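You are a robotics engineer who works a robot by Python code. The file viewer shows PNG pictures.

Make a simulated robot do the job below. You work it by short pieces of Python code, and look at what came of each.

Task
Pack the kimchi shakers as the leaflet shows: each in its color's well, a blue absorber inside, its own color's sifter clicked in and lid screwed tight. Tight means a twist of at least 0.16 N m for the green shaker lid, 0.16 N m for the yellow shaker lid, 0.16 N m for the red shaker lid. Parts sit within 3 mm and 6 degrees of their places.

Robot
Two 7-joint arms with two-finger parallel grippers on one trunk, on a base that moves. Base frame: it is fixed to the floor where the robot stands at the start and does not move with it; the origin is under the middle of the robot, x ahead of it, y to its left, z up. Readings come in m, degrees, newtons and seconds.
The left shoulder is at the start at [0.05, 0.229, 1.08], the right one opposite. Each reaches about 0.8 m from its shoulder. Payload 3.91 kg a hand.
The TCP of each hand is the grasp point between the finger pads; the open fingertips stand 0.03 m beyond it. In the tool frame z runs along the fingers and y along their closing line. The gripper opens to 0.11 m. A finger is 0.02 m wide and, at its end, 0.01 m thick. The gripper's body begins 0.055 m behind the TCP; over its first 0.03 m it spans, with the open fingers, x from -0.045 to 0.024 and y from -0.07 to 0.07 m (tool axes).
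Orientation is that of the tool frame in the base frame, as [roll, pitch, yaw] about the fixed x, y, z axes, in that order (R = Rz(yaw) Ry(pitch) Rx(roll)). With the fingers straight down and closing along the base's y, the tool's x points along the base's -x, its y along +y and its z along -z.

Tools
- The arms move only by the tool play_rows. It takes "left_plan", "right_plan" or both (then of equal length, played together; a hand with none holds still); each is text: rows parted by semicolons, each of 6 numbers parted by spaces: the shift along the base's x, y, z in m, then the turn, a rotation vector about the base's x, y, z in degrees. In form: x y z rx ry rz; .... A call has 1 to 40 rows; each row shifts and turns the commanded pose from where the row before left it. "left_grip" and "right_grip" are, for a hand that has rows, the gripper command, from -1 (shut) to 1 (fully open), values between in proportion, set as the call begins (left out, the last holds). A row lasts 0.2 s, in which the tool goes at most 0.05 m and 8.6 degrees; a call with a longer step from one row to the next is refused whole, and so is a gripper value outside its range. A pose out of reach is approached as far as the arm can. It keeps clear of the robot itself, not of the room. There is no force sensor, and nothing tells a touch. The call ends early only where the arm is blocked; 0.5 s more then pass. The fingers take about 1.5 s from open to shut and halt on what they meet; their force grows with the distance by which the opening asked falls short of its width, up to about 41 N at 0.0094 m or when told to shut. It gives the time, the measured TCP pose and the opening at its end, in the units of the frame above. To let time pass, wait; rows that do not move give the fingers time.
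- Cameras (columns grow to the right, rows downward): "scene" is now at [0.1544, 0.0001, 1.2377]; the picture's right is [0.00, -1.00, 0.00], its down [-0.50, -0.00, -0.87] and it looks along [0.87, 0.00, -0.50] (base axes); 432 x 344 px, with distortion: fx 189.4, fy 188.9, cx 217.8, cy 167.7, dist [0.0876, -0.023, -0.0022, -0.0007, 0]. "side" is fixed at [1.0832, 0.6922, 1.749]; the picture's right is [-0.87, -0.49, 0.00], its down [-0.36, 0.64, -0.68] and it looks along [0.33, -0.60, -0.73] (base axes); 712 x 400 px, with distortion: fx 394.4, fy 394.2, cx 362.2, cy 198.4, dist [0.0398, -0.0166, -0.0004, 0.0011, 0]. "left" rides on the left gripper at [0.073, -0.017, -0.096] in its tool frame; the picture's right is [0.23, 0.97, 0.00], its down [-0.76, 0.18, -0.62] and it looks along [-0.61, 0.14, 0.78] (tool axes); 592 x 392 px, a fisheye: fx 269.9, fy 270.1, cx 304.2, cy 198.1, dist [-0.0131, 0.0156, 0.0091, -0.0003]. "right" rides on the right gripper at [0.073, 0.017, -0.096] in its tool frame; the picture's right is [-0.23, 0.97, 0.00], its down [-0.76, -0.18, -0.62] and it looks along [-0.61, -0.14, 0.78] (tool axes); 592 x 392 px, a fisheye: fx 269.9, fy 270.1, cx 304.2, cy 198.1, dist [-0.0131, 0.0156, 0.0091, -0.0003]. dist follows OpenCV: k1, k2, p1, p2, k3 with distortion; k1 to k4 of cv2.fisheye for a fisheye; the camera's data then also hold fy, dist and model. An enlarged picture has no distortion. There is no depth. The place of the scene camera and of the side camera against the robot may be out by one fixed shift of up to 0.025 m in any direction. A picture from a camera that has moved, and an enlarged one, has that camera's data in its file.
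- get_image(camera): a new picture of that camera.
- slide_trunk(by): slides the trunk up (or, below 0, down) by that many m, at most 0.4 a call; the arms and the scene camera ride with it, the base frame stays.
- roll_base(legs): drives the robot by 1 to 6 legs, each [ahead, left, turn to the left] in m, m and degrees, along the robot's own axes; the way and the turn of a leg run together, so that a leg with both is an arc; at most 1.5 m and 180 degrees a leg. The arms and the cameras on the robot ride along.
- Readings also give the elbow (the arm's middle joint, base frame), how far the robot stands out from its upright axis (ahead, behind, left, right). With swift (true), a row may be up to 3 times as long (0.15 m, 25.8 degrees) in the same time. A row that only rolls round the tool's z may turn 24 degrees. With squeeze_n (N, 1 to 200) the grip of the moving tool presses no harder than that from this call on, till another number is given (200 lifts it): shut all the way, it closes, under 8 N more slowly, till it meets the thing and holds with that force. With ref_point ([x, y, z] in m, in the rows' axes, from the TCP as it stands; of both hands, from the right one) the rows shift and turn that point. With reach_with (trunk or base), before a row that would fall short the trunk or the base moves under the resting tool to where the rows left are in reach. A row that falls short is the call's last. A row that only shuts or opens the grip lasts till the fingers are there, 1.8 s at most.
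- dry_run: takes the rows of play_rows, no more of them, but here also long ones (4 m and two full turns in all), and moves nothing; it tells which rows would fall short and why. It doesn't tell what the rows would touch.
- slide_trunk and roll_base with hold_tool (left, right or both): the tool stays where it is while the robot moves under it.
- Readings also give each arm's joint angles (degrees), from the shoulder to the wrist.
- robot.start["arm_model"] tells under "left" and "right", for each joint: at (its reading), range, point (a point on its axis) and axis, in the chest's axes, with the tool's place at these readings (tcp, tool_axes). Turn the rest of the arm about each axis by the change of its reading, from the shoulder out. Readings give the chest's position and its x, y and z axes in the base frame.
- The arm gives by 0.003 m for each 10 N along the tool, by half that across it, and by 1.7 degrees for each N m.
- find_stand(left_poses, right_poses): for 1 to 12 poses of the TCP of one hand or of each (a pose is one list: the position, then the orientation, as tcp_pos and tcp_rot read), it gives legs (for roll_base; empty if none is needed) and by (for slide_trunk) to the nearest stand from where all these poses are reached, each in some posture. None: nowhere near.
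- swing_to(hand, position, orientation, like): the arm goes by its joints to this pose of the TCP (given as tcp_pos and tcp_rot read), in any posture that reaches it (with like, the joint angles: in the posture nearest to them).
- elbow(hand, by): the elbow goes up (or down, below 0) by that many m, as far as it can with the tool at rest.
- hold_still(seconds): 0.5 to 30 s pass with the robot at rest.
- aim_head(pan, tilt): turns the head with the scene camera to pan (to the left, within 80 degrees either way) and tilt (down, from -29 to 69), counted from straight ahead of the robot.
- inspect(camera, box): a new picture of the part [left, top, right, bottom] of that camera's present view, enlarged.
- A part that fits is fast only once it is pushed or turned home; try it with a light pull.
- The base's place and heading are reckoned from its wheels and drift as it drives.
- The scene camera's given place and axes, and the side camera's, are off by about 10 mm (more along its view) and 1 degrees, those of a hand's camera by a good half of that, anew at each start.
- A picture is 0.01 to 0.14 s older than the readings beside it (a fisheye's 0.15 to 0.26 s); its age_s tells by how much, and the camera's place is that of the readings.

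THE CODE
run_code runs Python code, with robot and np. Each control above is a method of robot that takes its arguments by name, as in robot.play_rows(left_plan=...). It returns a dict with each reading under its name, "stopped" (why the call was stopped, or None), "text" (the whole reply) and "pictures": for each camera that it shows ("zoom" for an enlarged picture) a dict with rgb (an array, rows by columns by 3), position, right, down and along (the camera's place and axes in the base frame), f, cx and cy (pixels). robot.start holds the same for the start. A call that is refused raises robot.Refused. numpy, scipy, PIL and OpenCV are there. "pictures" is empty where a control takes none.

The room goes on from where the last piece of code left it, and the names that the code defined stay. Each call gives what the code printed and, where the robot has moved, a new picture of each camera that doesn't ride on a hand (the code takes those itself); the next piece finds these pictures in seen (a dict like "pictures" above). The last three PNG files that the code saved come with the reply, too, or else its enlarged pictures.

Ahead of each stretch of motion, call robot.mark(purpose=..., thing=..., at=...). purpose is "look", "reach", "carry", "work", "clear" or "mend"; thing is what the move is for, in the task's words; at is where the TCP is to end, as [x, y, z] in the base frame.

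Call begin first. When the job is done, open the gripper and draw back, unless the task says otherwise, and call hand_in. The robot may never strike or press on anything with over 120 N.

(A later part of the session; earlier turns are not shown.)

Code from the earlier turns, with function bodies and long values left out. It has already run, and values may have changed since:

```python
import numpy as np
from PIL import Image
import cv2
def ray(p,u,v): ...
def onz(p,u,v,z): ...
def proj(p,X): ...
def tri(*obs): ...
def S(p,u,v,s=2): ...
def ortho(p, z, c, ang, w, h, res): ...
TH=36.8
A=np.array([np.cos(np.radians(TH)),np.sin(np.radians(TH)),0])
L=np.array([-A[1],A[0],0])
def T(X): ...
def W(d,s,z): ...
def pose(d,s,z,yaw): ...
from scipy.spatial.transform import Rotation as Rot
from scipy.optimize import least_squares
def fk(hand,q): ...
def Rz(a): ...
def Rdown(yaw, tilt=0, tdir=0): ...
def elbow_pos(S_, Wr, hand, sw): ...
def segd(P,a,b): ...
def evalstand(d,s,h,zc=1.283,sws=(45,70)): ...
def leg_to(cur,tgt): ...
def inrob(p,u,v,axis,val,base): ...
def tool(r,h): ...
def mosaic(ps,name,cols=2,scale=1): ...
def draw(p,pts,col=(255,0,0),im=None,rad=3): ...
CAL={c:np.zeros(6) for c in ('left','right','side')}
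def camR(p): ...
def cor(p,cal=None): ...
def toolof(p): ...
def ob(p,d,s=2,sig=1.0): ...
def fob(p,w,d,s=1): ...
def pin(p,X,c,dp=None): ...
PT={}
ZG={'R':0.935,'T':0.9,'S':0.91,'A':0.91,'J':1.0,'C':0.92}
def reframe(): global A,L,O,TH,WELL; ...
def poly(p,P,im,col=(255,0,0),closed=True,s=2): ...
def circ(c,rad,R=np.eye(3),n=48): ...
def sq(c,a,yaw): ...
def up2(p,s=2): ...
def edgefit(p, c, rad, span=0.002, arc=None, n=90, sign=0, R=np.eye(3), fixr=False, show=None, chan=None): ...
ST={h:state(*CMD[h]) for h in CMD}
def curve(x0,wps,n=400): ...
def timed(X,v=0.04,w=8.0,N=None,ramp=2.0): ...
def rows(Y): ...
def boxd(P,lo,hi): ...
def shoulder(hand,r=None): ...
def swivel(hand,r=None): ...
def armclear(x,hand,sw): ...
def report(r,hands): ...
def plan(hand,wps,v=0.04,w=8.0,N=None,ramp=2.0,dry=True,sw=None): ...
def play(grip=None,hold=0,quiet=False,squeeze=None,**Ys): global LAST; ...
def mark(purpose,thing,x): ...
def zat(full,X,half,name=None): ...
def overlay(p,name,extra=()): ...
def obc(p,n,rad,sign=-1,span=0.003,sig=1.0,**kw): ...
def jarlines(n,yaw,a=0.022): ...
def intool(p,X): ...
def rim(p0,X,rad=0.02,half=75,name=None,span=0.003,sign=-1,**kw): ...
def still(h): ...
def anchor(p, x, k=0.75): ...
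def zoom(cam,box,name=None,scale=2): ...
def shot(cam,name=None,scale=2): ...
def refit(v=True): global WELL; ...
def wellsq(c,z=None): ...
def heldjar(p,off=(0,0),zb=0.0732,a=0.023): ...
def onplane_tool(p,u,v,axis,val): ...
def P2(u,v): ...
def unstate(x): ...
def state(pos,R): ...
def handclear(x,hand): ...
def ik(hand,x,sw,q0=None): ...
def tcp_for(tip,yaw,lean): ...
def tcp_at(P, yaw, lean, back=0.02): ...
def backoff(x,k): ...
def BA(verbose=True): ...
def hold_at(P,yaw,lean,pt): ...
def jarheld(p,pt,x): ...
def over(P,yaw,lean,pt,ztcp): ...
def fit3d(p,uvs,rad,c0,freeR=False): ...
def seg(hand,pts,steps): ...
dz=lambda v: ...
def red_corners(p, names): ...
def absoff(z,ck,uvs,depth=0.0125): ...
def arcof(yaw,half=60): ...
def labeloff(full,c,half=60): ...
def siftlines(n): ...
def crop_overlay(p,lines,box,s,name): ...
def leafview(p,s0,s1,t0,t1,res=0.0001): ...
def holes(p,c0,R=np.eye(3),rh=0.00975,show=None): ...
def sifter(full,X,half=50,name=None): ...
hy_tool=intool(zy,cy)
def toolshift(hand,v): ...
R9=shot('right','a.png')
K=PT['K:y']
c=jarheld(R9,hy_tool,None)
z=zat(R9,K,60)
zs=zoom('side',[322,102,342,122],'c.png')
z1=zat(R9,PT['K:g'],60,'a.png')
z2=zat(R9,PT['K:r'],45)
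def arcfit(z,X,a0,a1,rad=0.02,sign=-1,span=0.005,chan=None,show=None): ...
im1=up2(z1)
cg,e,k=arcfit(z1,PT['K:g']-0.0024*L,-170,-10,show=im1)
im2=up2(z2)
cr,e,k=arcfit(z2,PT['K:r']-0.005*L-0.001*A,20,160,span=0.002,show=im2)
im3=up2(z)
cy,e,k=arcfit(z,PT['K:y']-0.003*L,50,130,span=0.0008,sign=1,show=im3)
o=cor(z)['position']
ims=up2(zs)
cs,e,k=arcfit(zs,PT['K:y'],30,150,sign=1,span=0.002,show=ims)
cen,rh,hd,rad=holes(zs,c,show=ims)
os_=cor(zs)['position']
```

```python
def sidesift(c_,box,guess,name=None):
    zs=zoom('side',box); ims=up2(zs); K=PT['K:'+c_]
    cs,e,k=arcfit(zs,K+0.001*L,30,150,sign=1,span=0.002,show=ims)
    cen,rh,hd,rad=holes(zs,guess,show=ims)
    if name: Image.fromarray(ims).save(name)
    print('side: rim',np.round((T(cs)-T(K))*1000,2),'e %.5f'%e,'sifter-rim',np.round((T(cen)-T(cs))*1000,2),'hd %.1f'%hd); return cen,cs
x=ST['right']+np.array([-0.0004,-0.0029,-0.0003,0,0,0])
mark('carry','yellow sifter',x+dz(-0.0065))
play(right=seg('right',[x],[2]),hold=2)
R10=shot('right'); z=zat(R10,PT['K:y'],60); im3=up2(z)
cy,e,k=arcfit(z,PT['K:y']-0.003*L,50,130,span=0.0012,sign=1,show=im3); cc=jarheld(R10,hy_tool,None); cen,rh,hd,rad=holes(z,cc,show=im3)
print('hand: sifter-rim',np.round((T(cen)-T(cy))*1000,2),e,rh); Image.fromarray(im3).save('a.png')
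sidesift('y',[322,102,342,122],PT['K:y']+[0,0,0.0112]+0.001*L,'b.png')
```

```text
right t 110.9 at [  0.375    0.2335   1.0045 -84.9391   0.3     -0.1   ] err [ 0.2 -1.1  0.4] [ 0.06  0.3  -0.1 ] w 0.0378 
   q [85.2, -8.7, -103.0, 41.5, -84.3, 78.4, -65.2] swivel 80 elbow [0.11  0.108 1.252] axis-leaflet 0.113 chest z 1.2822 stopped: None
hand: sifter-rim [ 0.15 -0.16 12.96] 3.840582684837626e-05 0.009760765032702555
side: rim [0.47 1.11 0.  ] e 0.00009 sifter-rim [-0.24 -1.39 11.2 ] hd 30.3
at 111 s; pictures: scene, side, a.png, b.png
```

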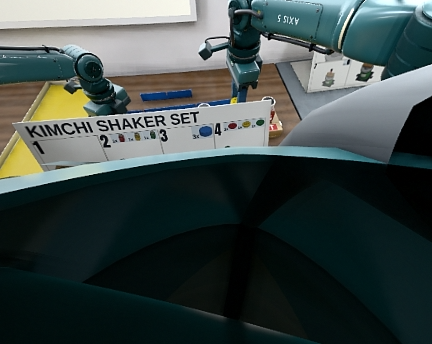

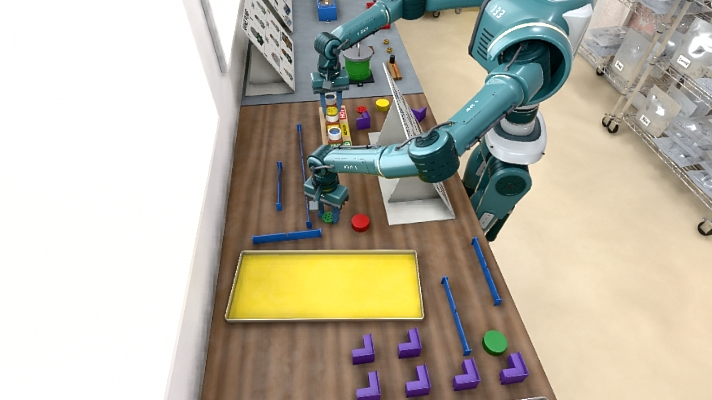

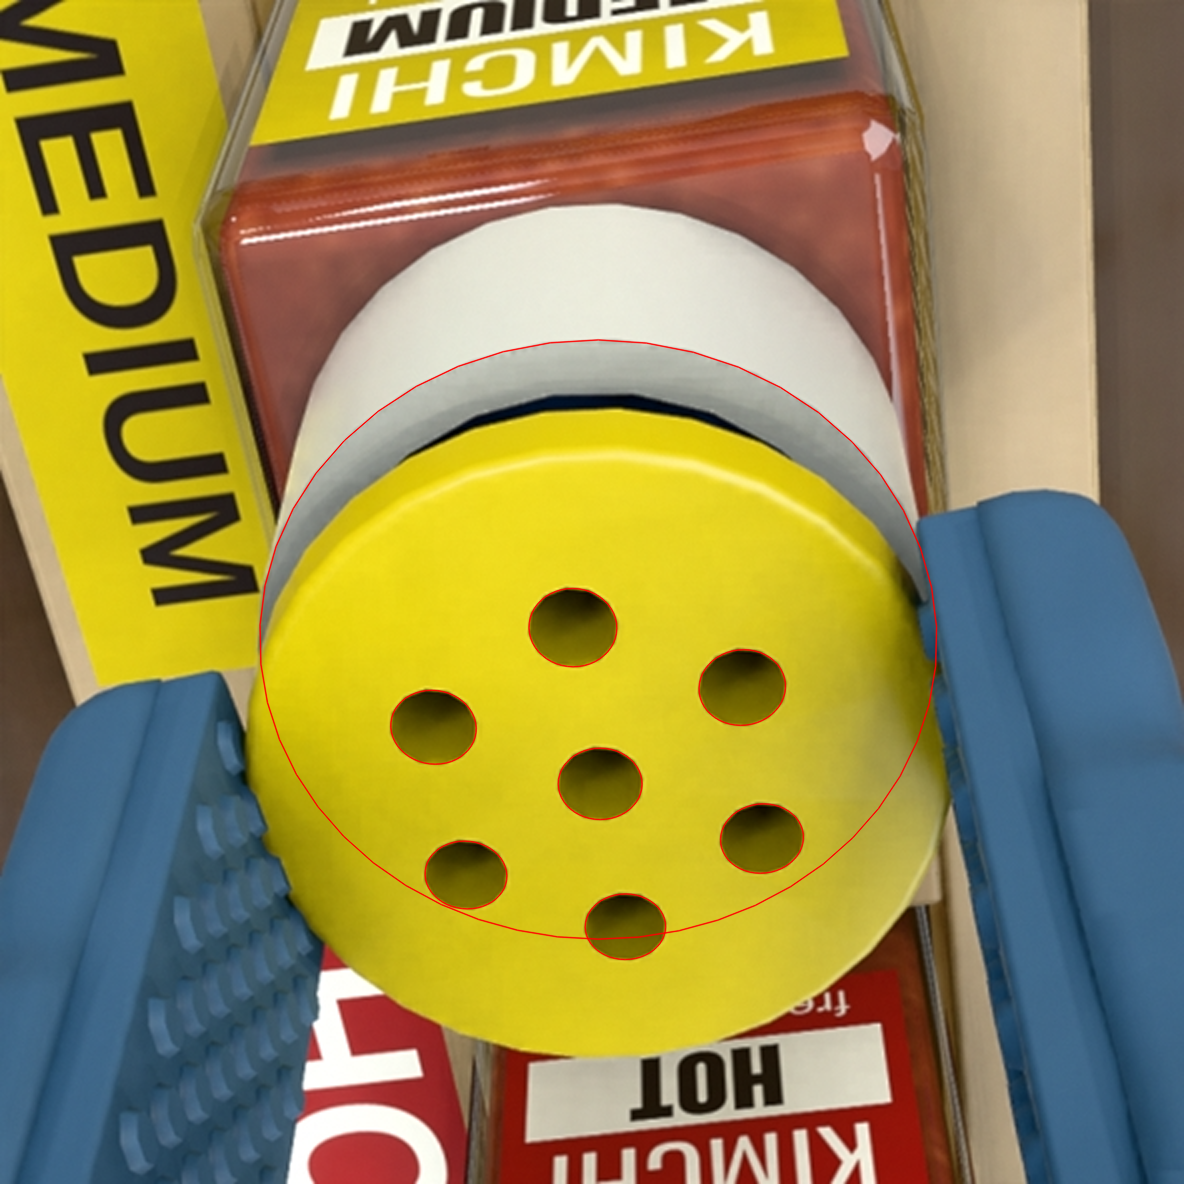

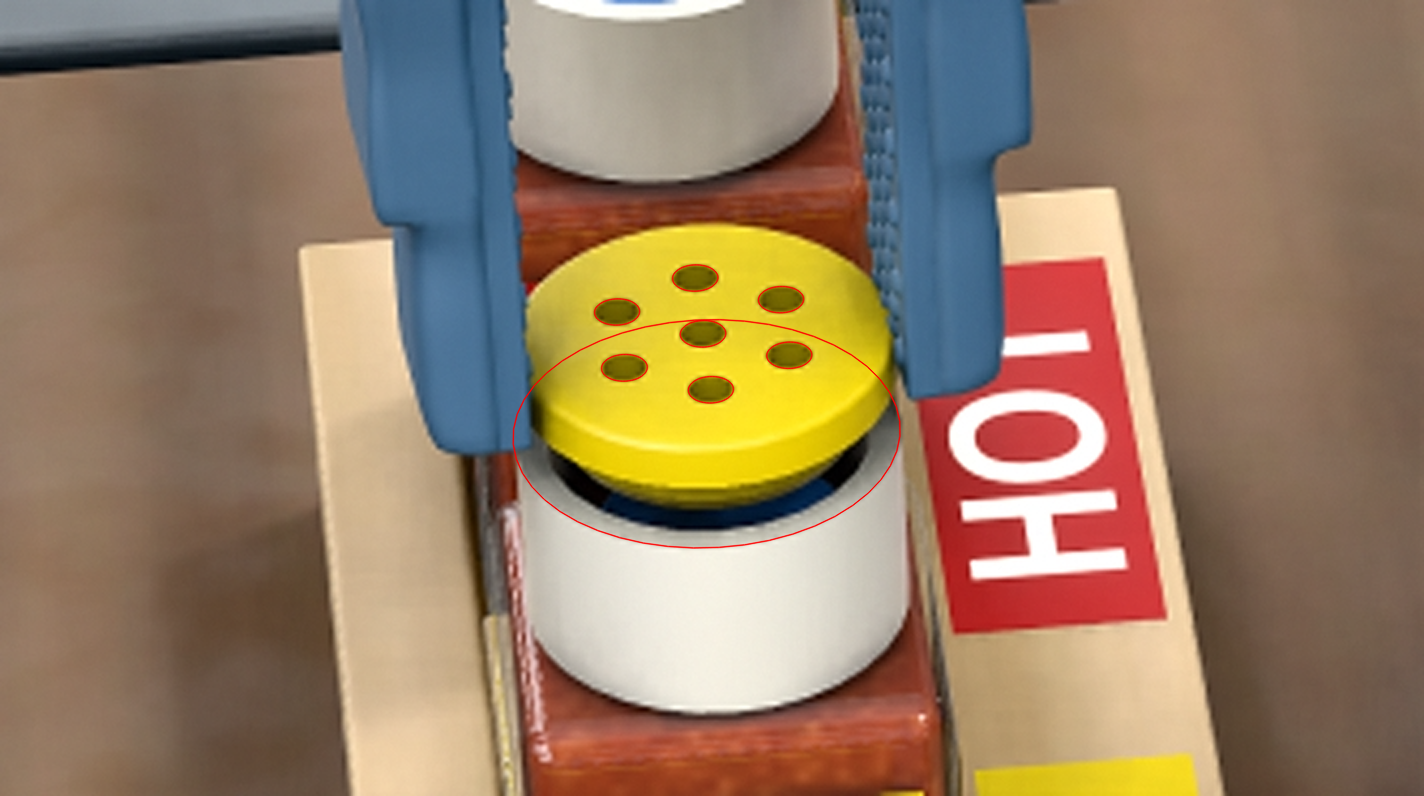

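```python
x0=ST['right']+np.array([0,0.0005,0,0,0,0]); xseat=x0+dz(-0.0067)
mark('work','yellow sifter: press home',xseat)
play(right=seg('right',[x0+dz(-0.001),xseat,xseat+dz(-0.005)],[1,3,3]),hold=1)
R11=shot('right'); z=zat(R11,PT['K:y'],60,'a.png')
cc=jarheld(R11,hy_tool,None); cen,rh,hd,rad=holes(z,cc); o=cor(z)['position']; print('in tool',intool(z,o+(cen-o)*0.00975/rh)*1000)
sidesift('y',[322,102,342,122],PT['K:y']+[0,0,0.005]+0.001*L,'b.png')
```

```text
right t 112.6 at [  0.3743   0.2361   0.9982 -85.0391   0.1     -0.4   ] err [-0.5  1.1  5.8] [-0.04  0.1  -0.4 ] w 0.0374 
   q [84.4, -8.8, -103.1, 41.2, -84.6, 77.5, -65.3] swivel 80 elbow [0.109 0.108 1.249] axis-leaflet 0.108 chest z 1.283 stopped: None
in tool [-0.3034 -0.206  26.1247]
side: rim [0.11 0.07 0.  ] e 0.00007 sifter-rim [-0.09 -0.25  5.  ] hd 30.1
at 113 s; pictures: scene, side, a.png, b.png
```

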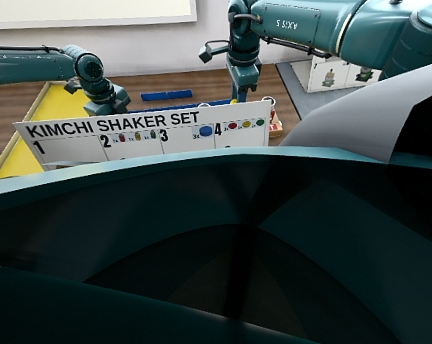

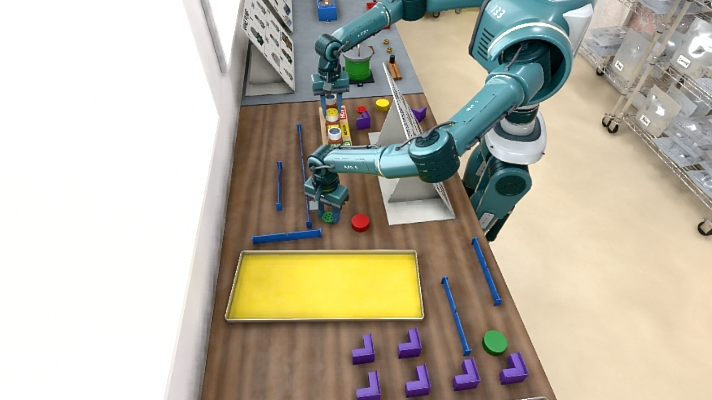

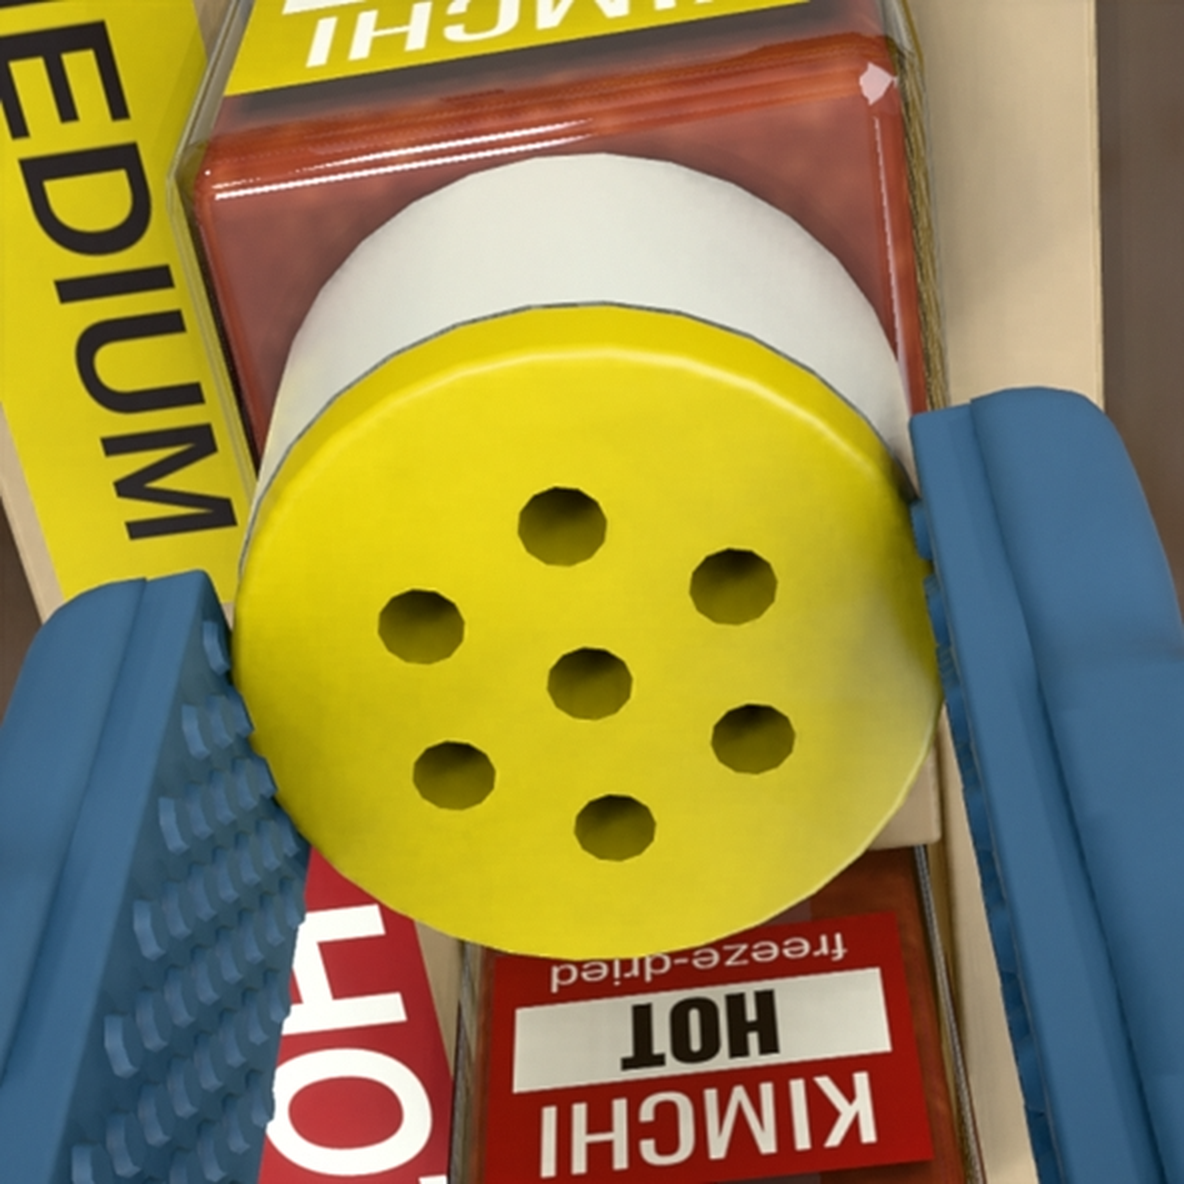

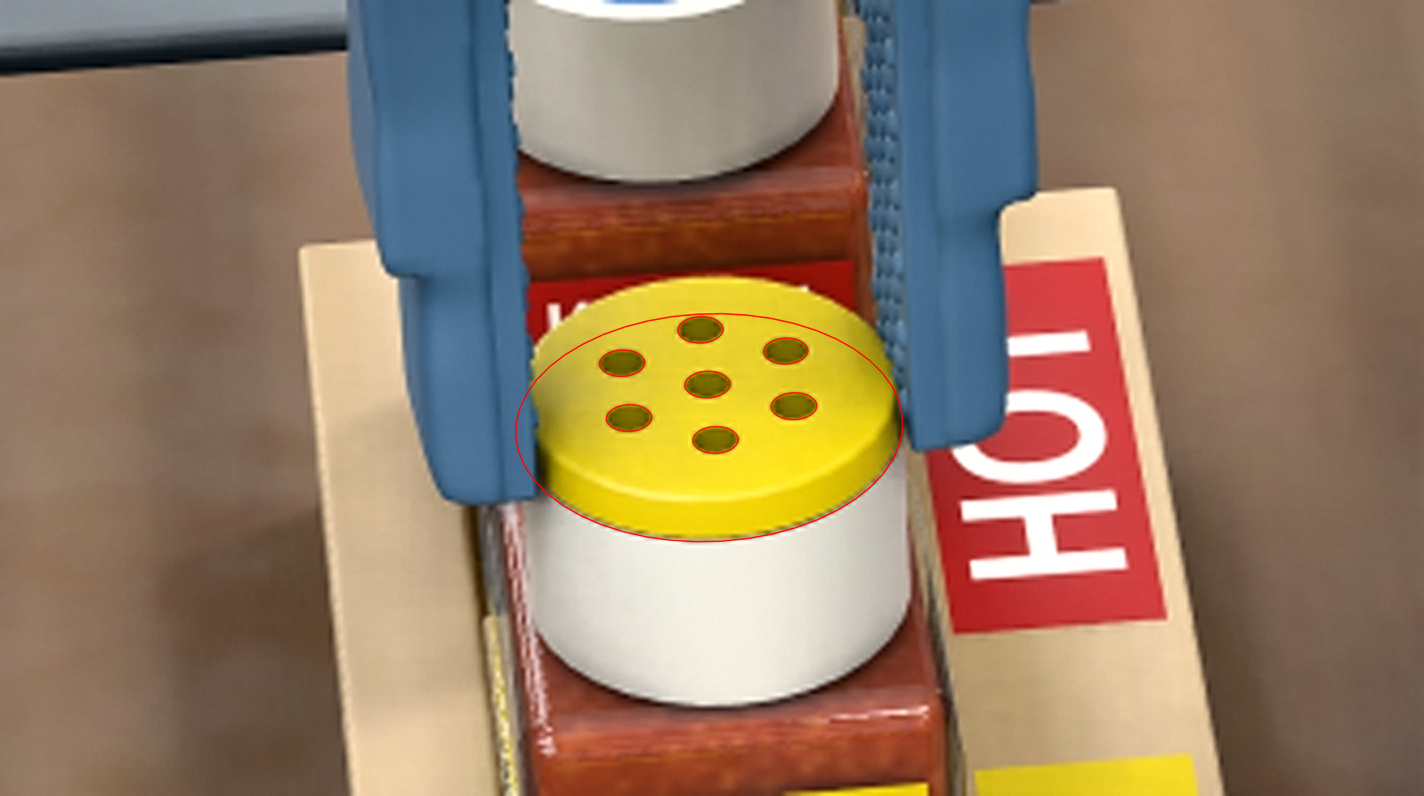

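```python
mark('work','yellow sifter: light pull',xseat+dz(0.004))
play(right=seg('right',[xseat+dz(0.004)],[3]),hold=1)
R12=shot('right'); z=zat(R12,PT['K:y'],60,'a.png')
sidesift('y',[322,102,342,122],PT['K:y']+[0,0,0.008]+0.001*L,'b.png')
```

```text
right t 113.6 at [  0.3739   0.2352   1.0031 -84.8391   0.3     -0.1   ] err [-1.   0.1  1.7] [ 0.16  0.3  -0.1 ] w 0.0376 
   q [85.1, -8.4, -103.0, 42.0, -84.4, 78.3, -64.9] swivel 80 elbow [0.106 0.105 1.253] axis-leaflet 0.112 chest z 1.282 stopped: None
side: rim [-0.18 -0.05  0.  ] e 0.00012 sifter-rim [-0.53 -4.22  8.  ] hd 30.3
at 114 s; pictures: scene, side, a.png, b.png
```

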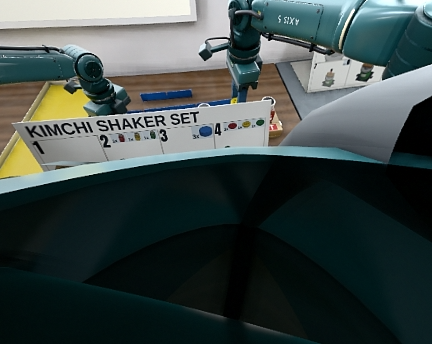

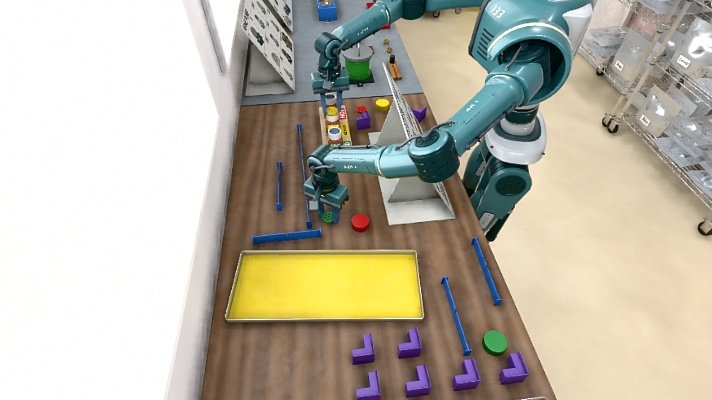

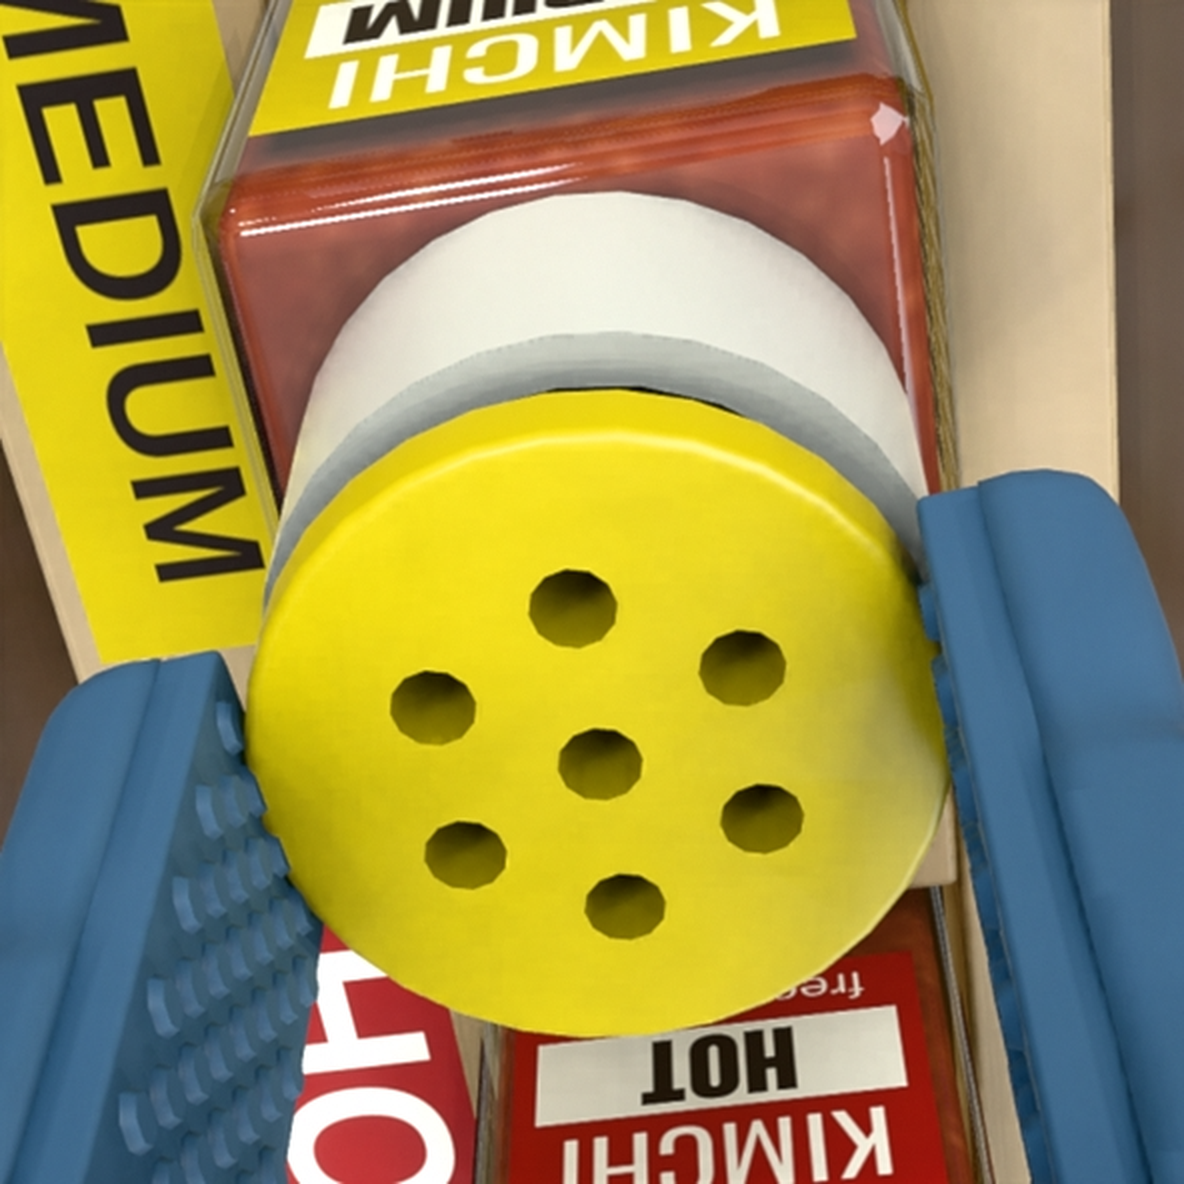

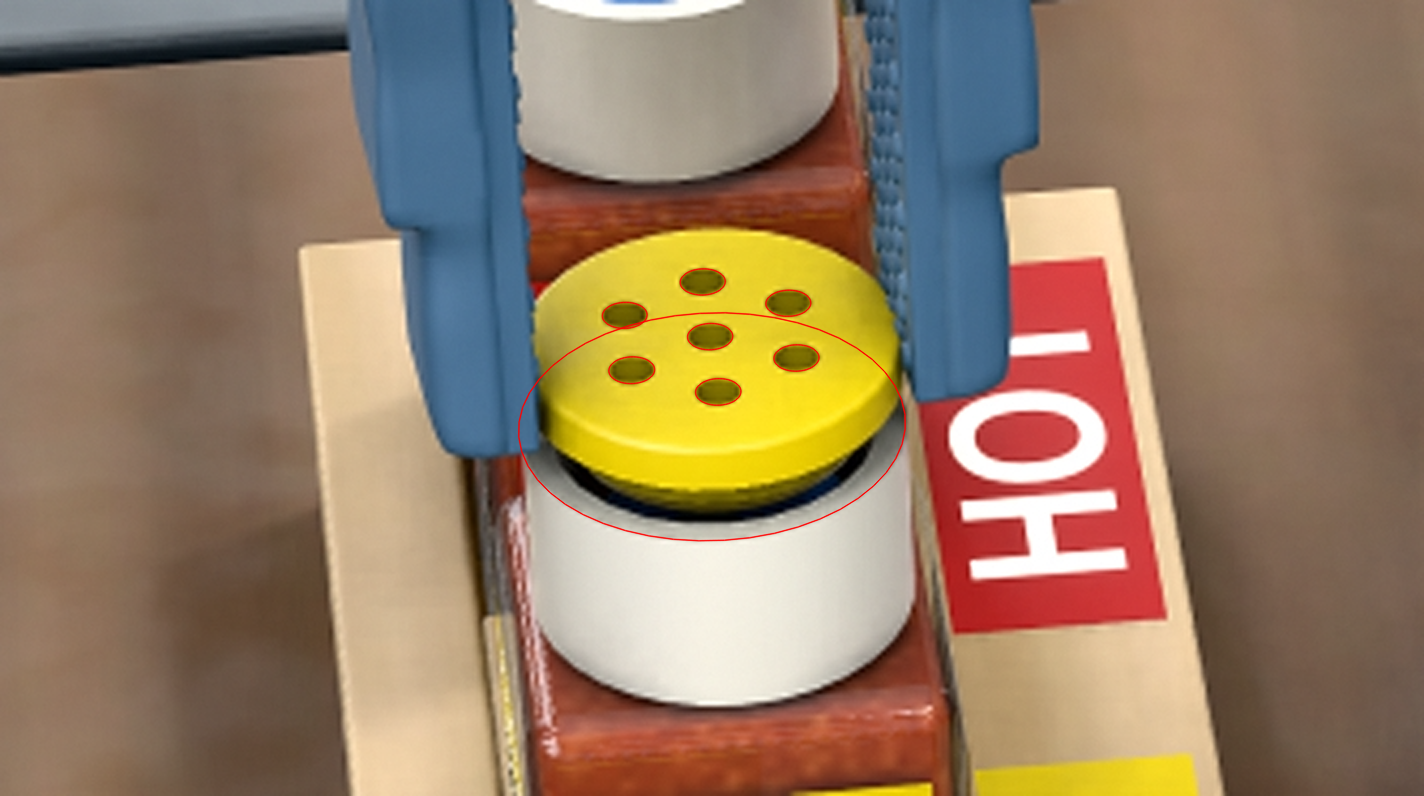

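```python
def two_view(hand,c_,h_tool,box,H0,yaw=None,names=('a.png','b.png'),span=0.002):
    K=PT['K:'+c_]; yaw=ST[hand][3] if yaw is None else yaw
    F=shot(hand); z=zat(F,K,60); im=up2(z); cc=jarheld(F,h_tool,None); cen,rh,hd,rad=holes(z,cc,show=im); o=cor(z)['position']
    g=o+(cen-o); g[2]=K[2]; g=g+0*L
    return F,z,im,cen,o
F,z,im,cen,o=two_view('right','y',hy_tool,None,0)
cy,e,k=arcfit(z,PT['K:y']-0.002*L,50,130,span=0.002,sign=1,show=im); print('hand: sifter-rim',np.round((T(cen)-T(cy))*1000,2),e); Image.fromarray(im).save('a.png')
def solve_sH(hs,hH,ss,sH,th=0.41,ts=1.417):
    H=((hs-th*hH)-(ss-ts*sH))/(ts-th); return hs+th*(H-hH),H
dd=(T(cen)-T(cy))*1000; print(solve_sH(dd[1],dd[2],-4.22,8.0))
```

```text
hand: sifter-rim [-0.41 -0.35 10.7 ] 3.743359339915091e-05
(np.float64(-0.334804686740586), np.float64(10.741845669202126))
at 114 s; pictures: a.png
```

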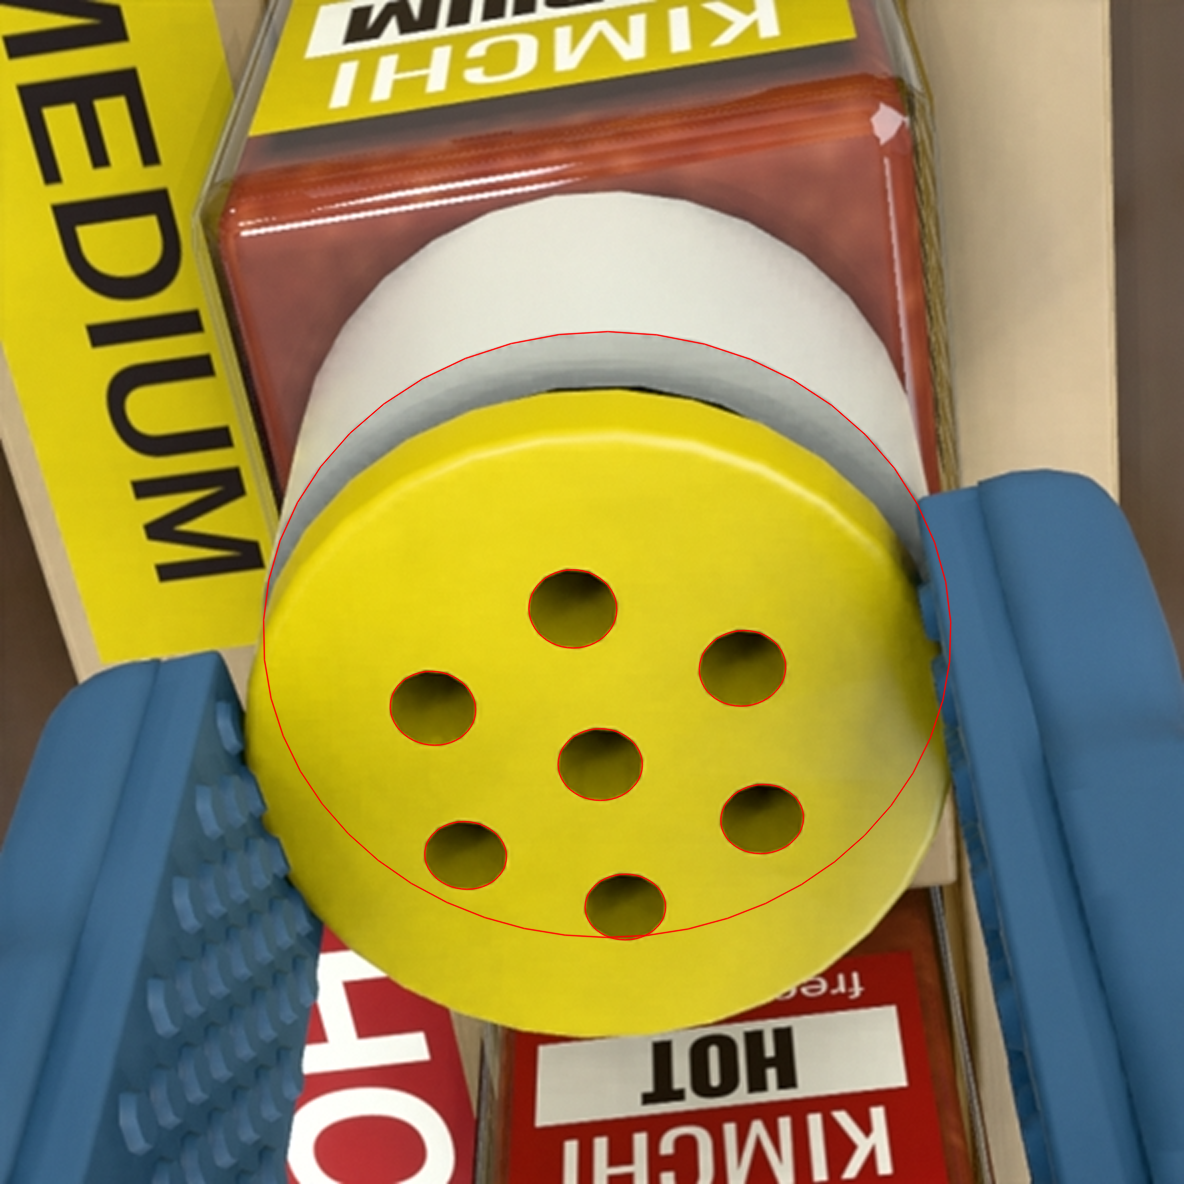

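```python
xseat=xseat+np.array([0.0006,0.0002,-0.001,0,0,0])
mark('work','yellow sifter: press home',xseat)
play(right=seg('right',[xseat+dz(0.009),xseat,xseat+dz(-0.010)],[2,3,4]),grip=0,squeeze=200,hold=2)
R13=shot('right'); z=zat(R13,PT['K:y'],60,'a.png')
cc=jarheld(R13,hy_tool,None); cen,rh,hd,rad=holes(z,cc); o=cor(z)['position']; print('in tool',intool(z,o+(cen-o)*0.00975/rh)*1000)
sidesift('y',[322,102,342,122],PT['K:y']+[0,0,0.005],'b.png')
```

```text
right t 115.9 at [  0.3754   0.2352   0.9984 -84.8391   0.2     -0.2   ] err [-0. -0. 12.] [ 0.16  0.2  -0.2 ] w 0.0377 
   q [84.2, -9.4, -103.0, 39.8, -84.6, 77.9, -66.0] swivel 78 elbow [0.107 0.108 1.253] axis-leaflet 0.109 chest z 1.283 stopped: None
in tool [-0.3502 -0.2367 26.1856]
side: rim [0.41 0.3  0.  ] e 0.00005 sifter-rim [-0.11 -0.3   5.  ] hd 30.4
at 116 s; pictures: scene, side, a.png, b.png
```

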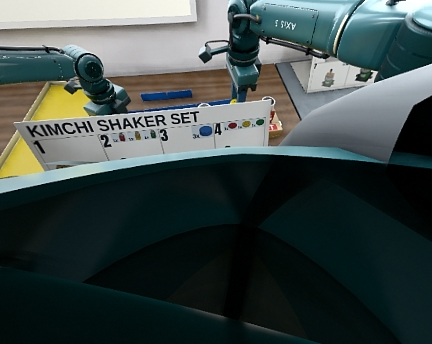

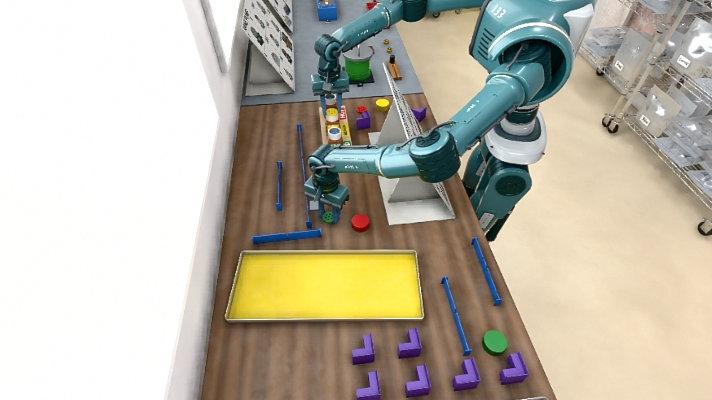

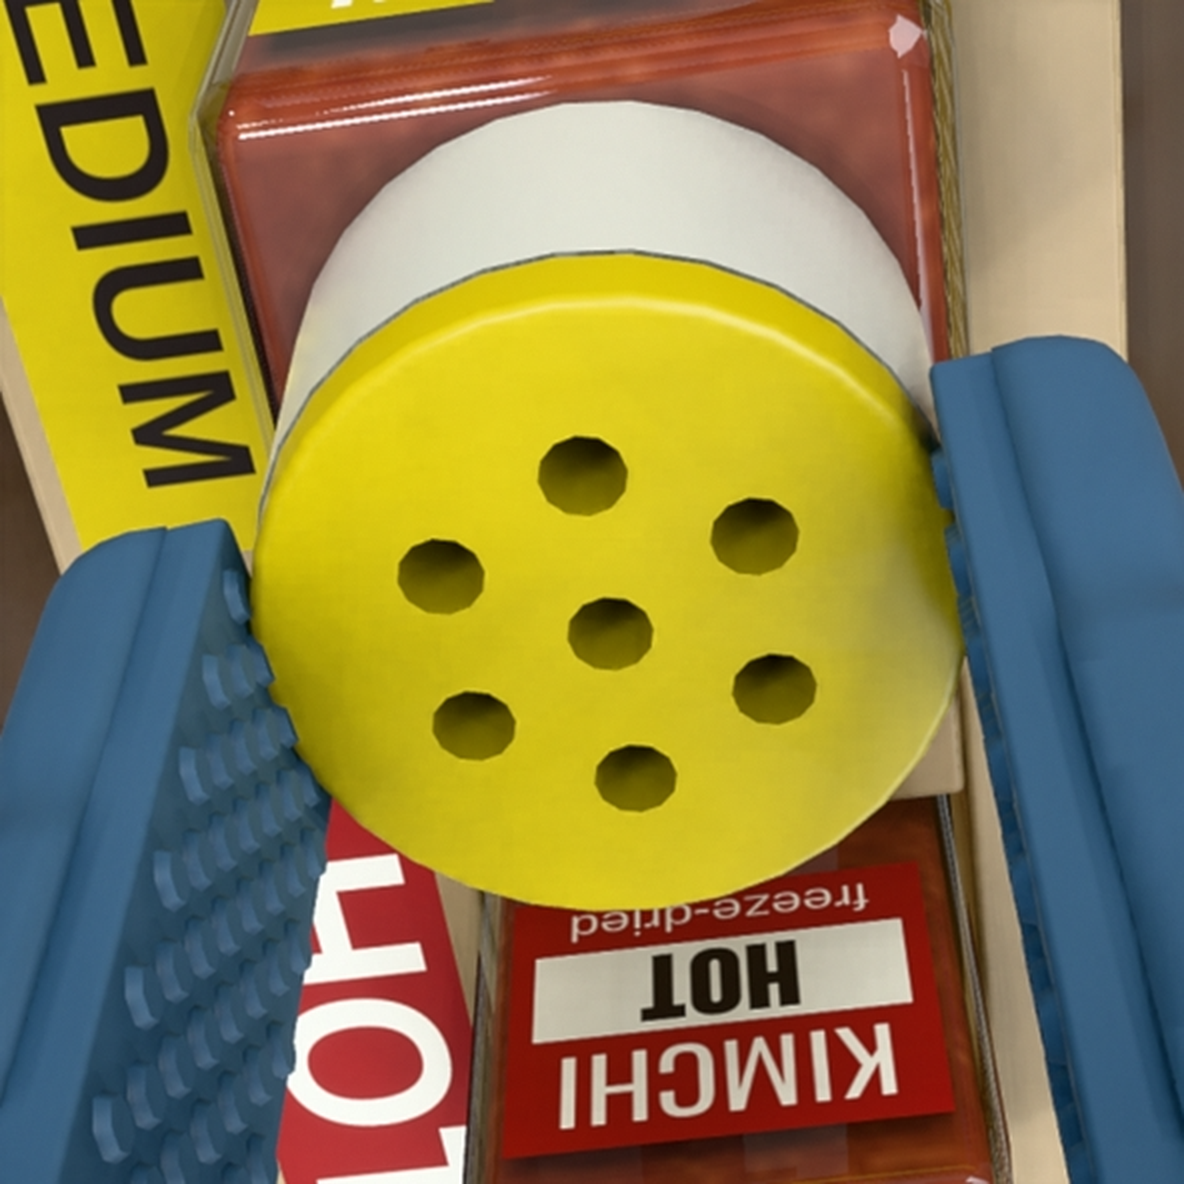

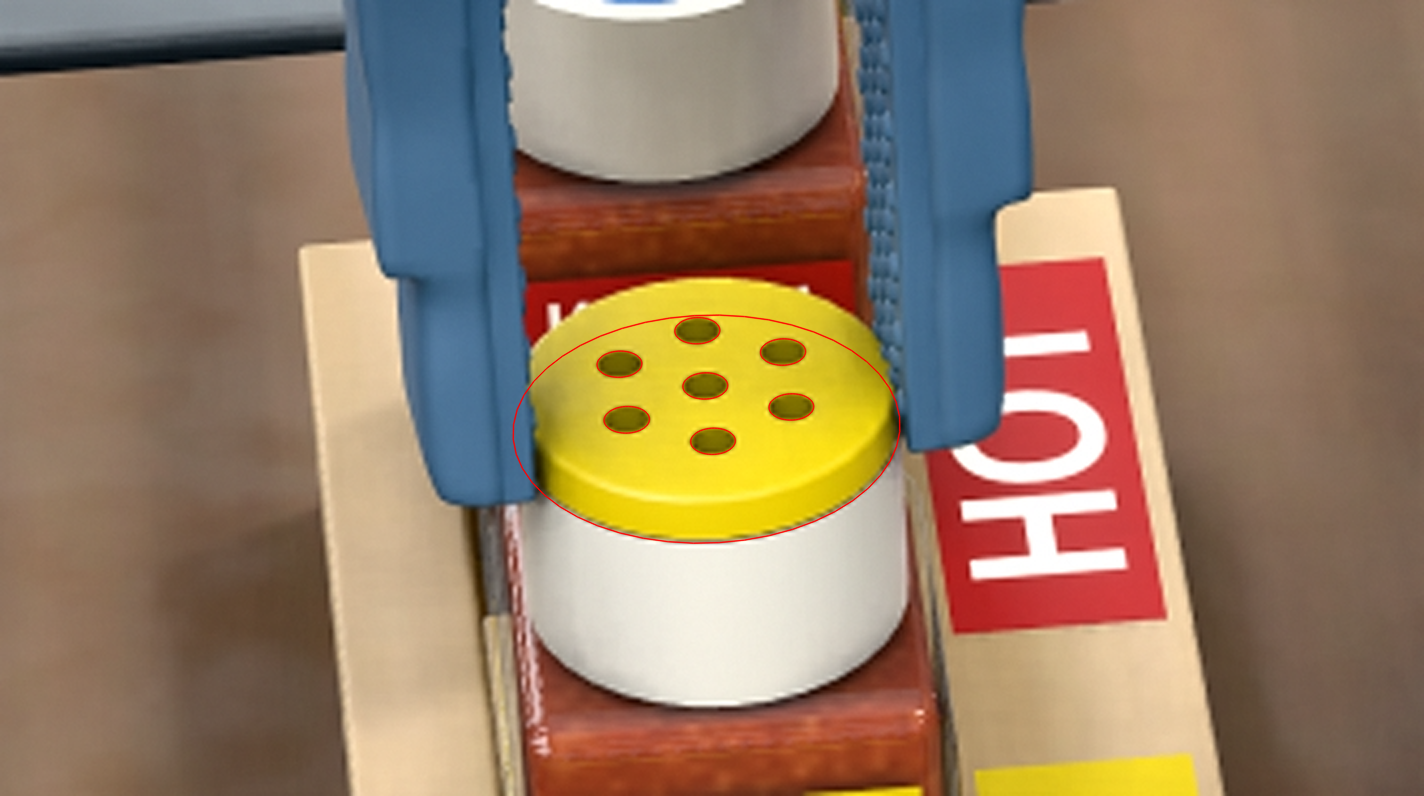

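```python
mark('work','yellow sifter: light pull',xseat+dz(0.003))
play(right=seg('right',[xseat+dz(0.003)],[4]),hold=1)
R12=shot('right'); z=zat(R12,PT['K:y'],60,'a.png')
sidesift('y',[322,102,342,122],PT['K:y']+[0,0,0.007],'b.png')
```

```text
right t 117.1 at [  0.375    0.2334   0.9994 -84.9391   0.1     -0.1   ] err [-0.5 -1.8  0. ] [ 0.06  0.1  -0.1 ] w 0.0377 
   q [84.6, -8.8, -102.9, 41.1, -84.5, 78.1, -65.5] swivel 78 elbow [0.111 0.107 1.252] axis-leaflet 0.111 chest z 1.2831 stopped: None
side: rim [-0.51  0.97  0.  ] e 0.00026 sifter-rim [ 0.75 -0.71  7.  ] hd 30.4
at 117 s; pictures: scene, side, a.png, b.png
```

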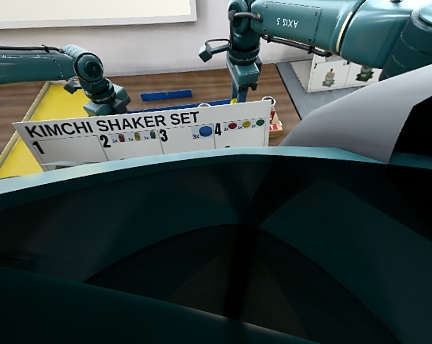

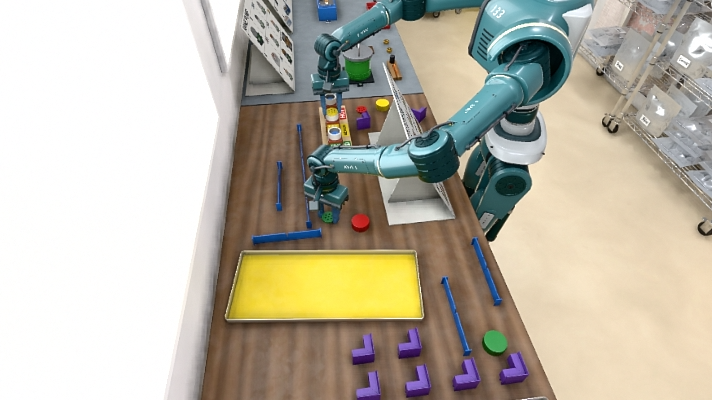

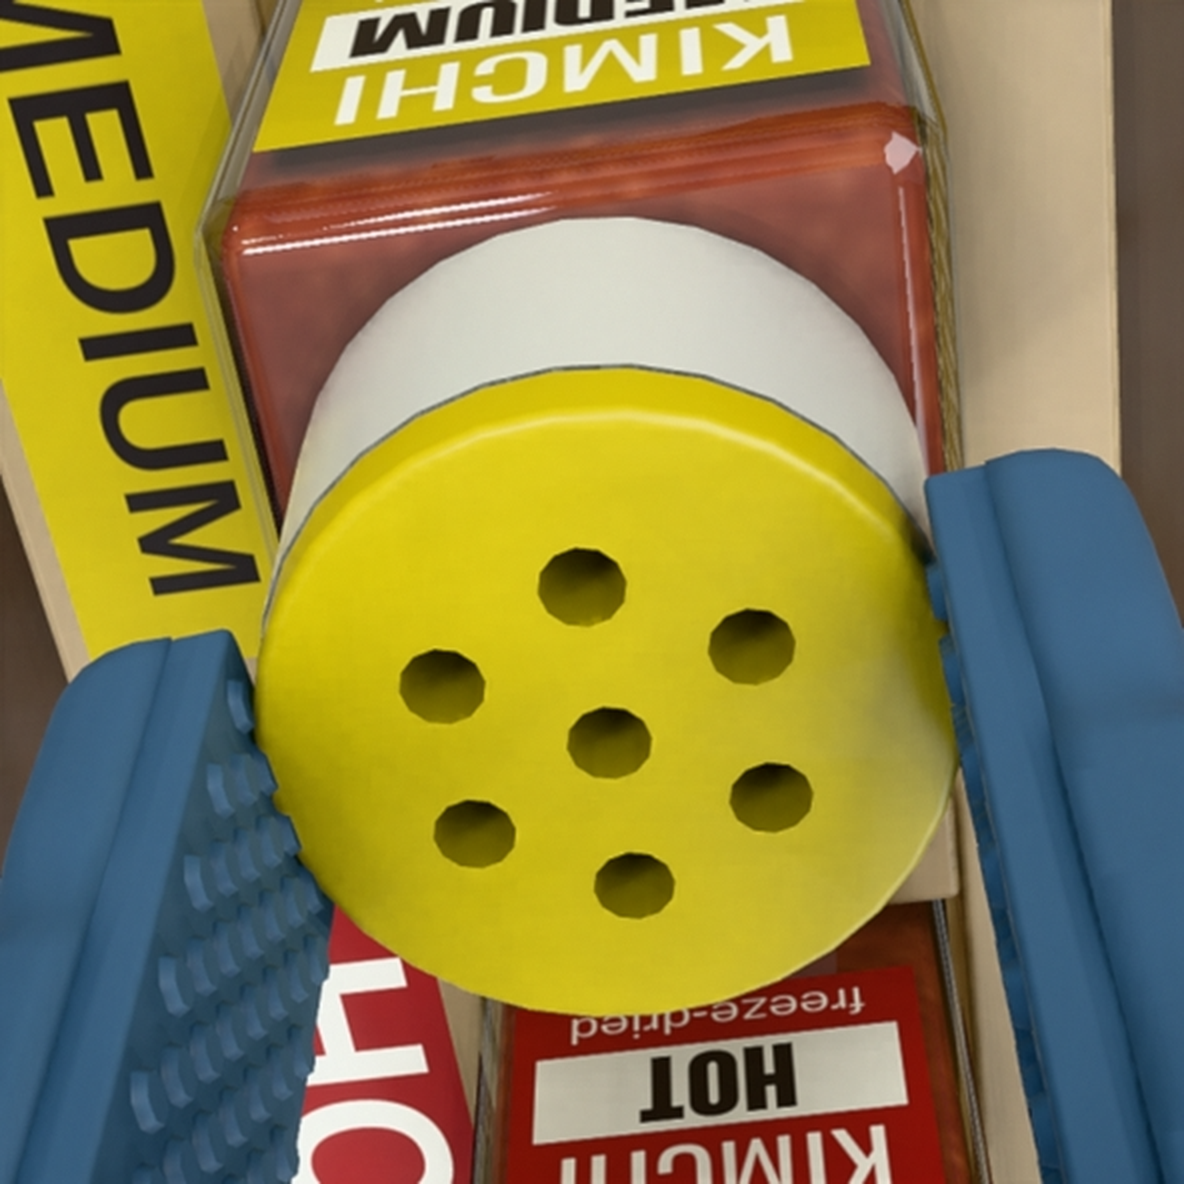

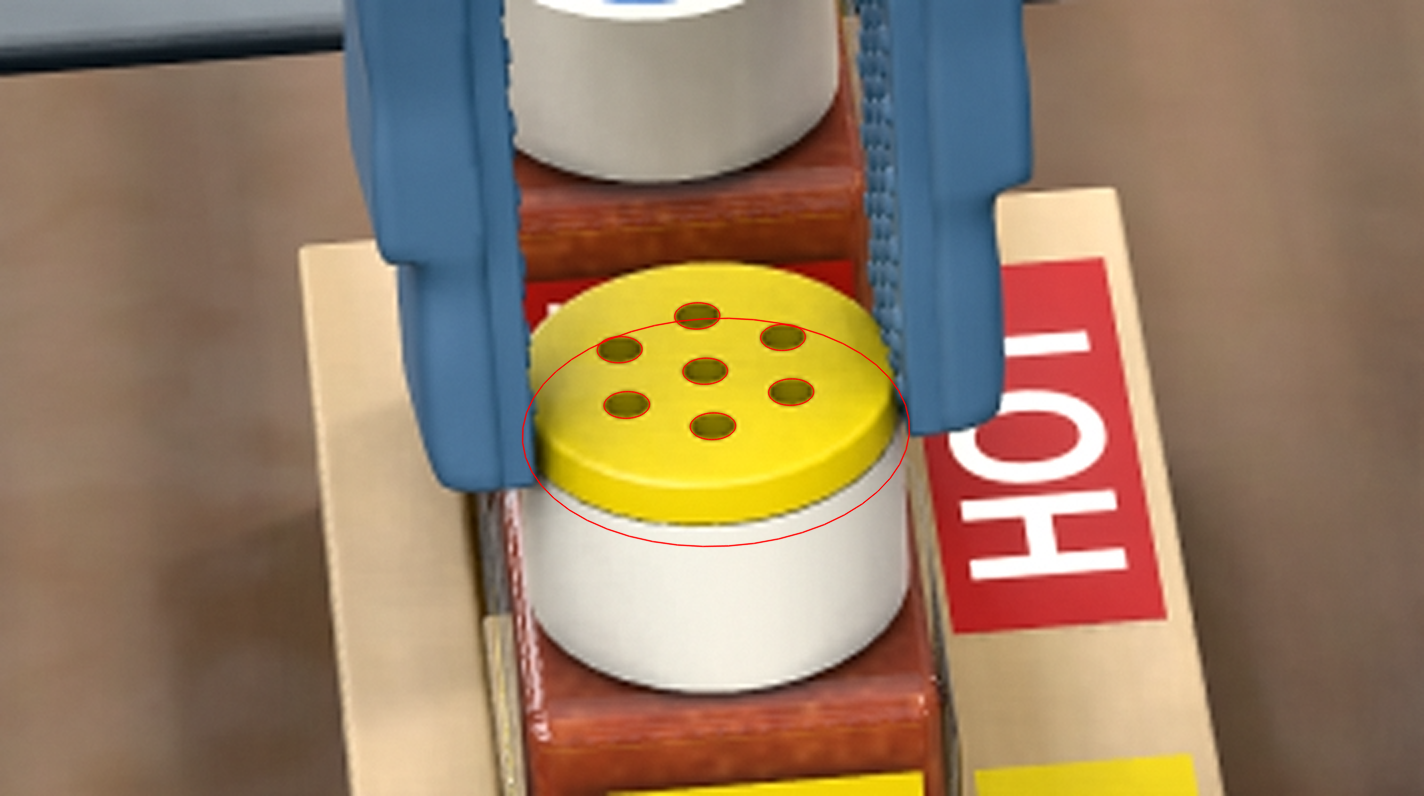

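```python
def track(p1,p2,pts,win=15):
    g1=cv2.cvtColor(p1['rgb'],cv2.COLOR_RGB2GRAY); g2=cv2.cvtColor(p2['rgb'],cv2.COLOR_RGB2GRAY)
    uv=np.array(pts,np.float32).reshape(-1,1,2); u2,st,er=cv2.calcOpticalFlowPyrLK(g1,g2,uv,None,winSize=(win,win),maxLevel=2,criteria=(3,50,0.001)); return u2[:,0]
def handmove(p1,p2,X,win=11):
    q=cor(p1); X=np.array(X); uv=proj(q,X); u2=track(p1,p2,uv,win)
    def f(x):
        qq=dict(q); R=Rot.from_rotvec(x[3:]).as_matrix(); pp,_=toolof(p1)
        qq['position']=pp+R@(q['position']-pp)+x[:3]; qq['right'],qq['down'],qq['along']=(R@camR(q)).T
        return np.r_[(proj(qq,X)-u2).ravel(),x[3:]*10]
    s=least_squares(f,np.zeros(6),loss='cauchy',f_scale=0.15,x_scale=0.001); print('hand moved d,s,z',np.round([s.x[:3]@A*1000,s.x[:3]@L*1000,s.x[2]*1000],2),'rot',np.round(np.degrees(s.x[3:]),2),'res',np.round(np.median(np.abs(s.fun)),3)); return uv,u2
g1=cv2.cvtColor(R13['rgb'],cv2.COLOR_RGB2GRAY); q=cor(R13)
m=np.zeros_like(g1)
def polymask(P):
    m=np.zeros_like(g1); cv2.fillPoly(m,[np.int32(P)],255); return m
Xs=[]
for P,zz in (([(212,0),(232,0),(262,130),(236,150)],ZG['R']),([(275,205),(287,205),(287,245),(272,245)],ZG['R']),([(20,150),(150,60),(190,145),(75,175)],0.8585),([(292,238),(346,238),(346,262),(292,268)],ZG['K']),([(240,0),(312,0),(290,18),(255,20)],ZG['K']),([(420,140),(445,140),(445,170),(420,170)],0.8585)):
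    c_=cv2.goodFeaturesToTrack(g1,14,0.05,4,mask=polymask(P))
    if c_ is not None: Xs+=[onz(q,u,v,zz) for u,v in c_[:,0]]
uv,u2=handmove(R13,R12,Xs)
im=up2(R13)
for a,b in zip(uv,u2): cv2.line(im,tuple(np.int32(a*2)),tuple(np.int32((a+(b-a)*5)*2)),(255,0,255),1); cv2.circle(im,tuple(np.int32(a*2)),2,(0,255,255),1)
Image.fromarray(im).save('a.png')
print('jar label relative to hand',track(R13,R12,[(300,98),(285,103),(315,95)])-np.array([(300,98),(285,103),(315,95)]))
zoom('side',[318,105,348,135],'b.png')
```

```text
hand moved d,s,z [ 0.08 -0.07  0.11] rot [-0.13  0.08  0.05] res 0.188
jar label relative to hand [[ 0.0458 -0.0995]
 [-0.0005 -0.0524]
 [ 0.1903 -0.1145]]
at 117 s; pictures: a.png, b.png
```

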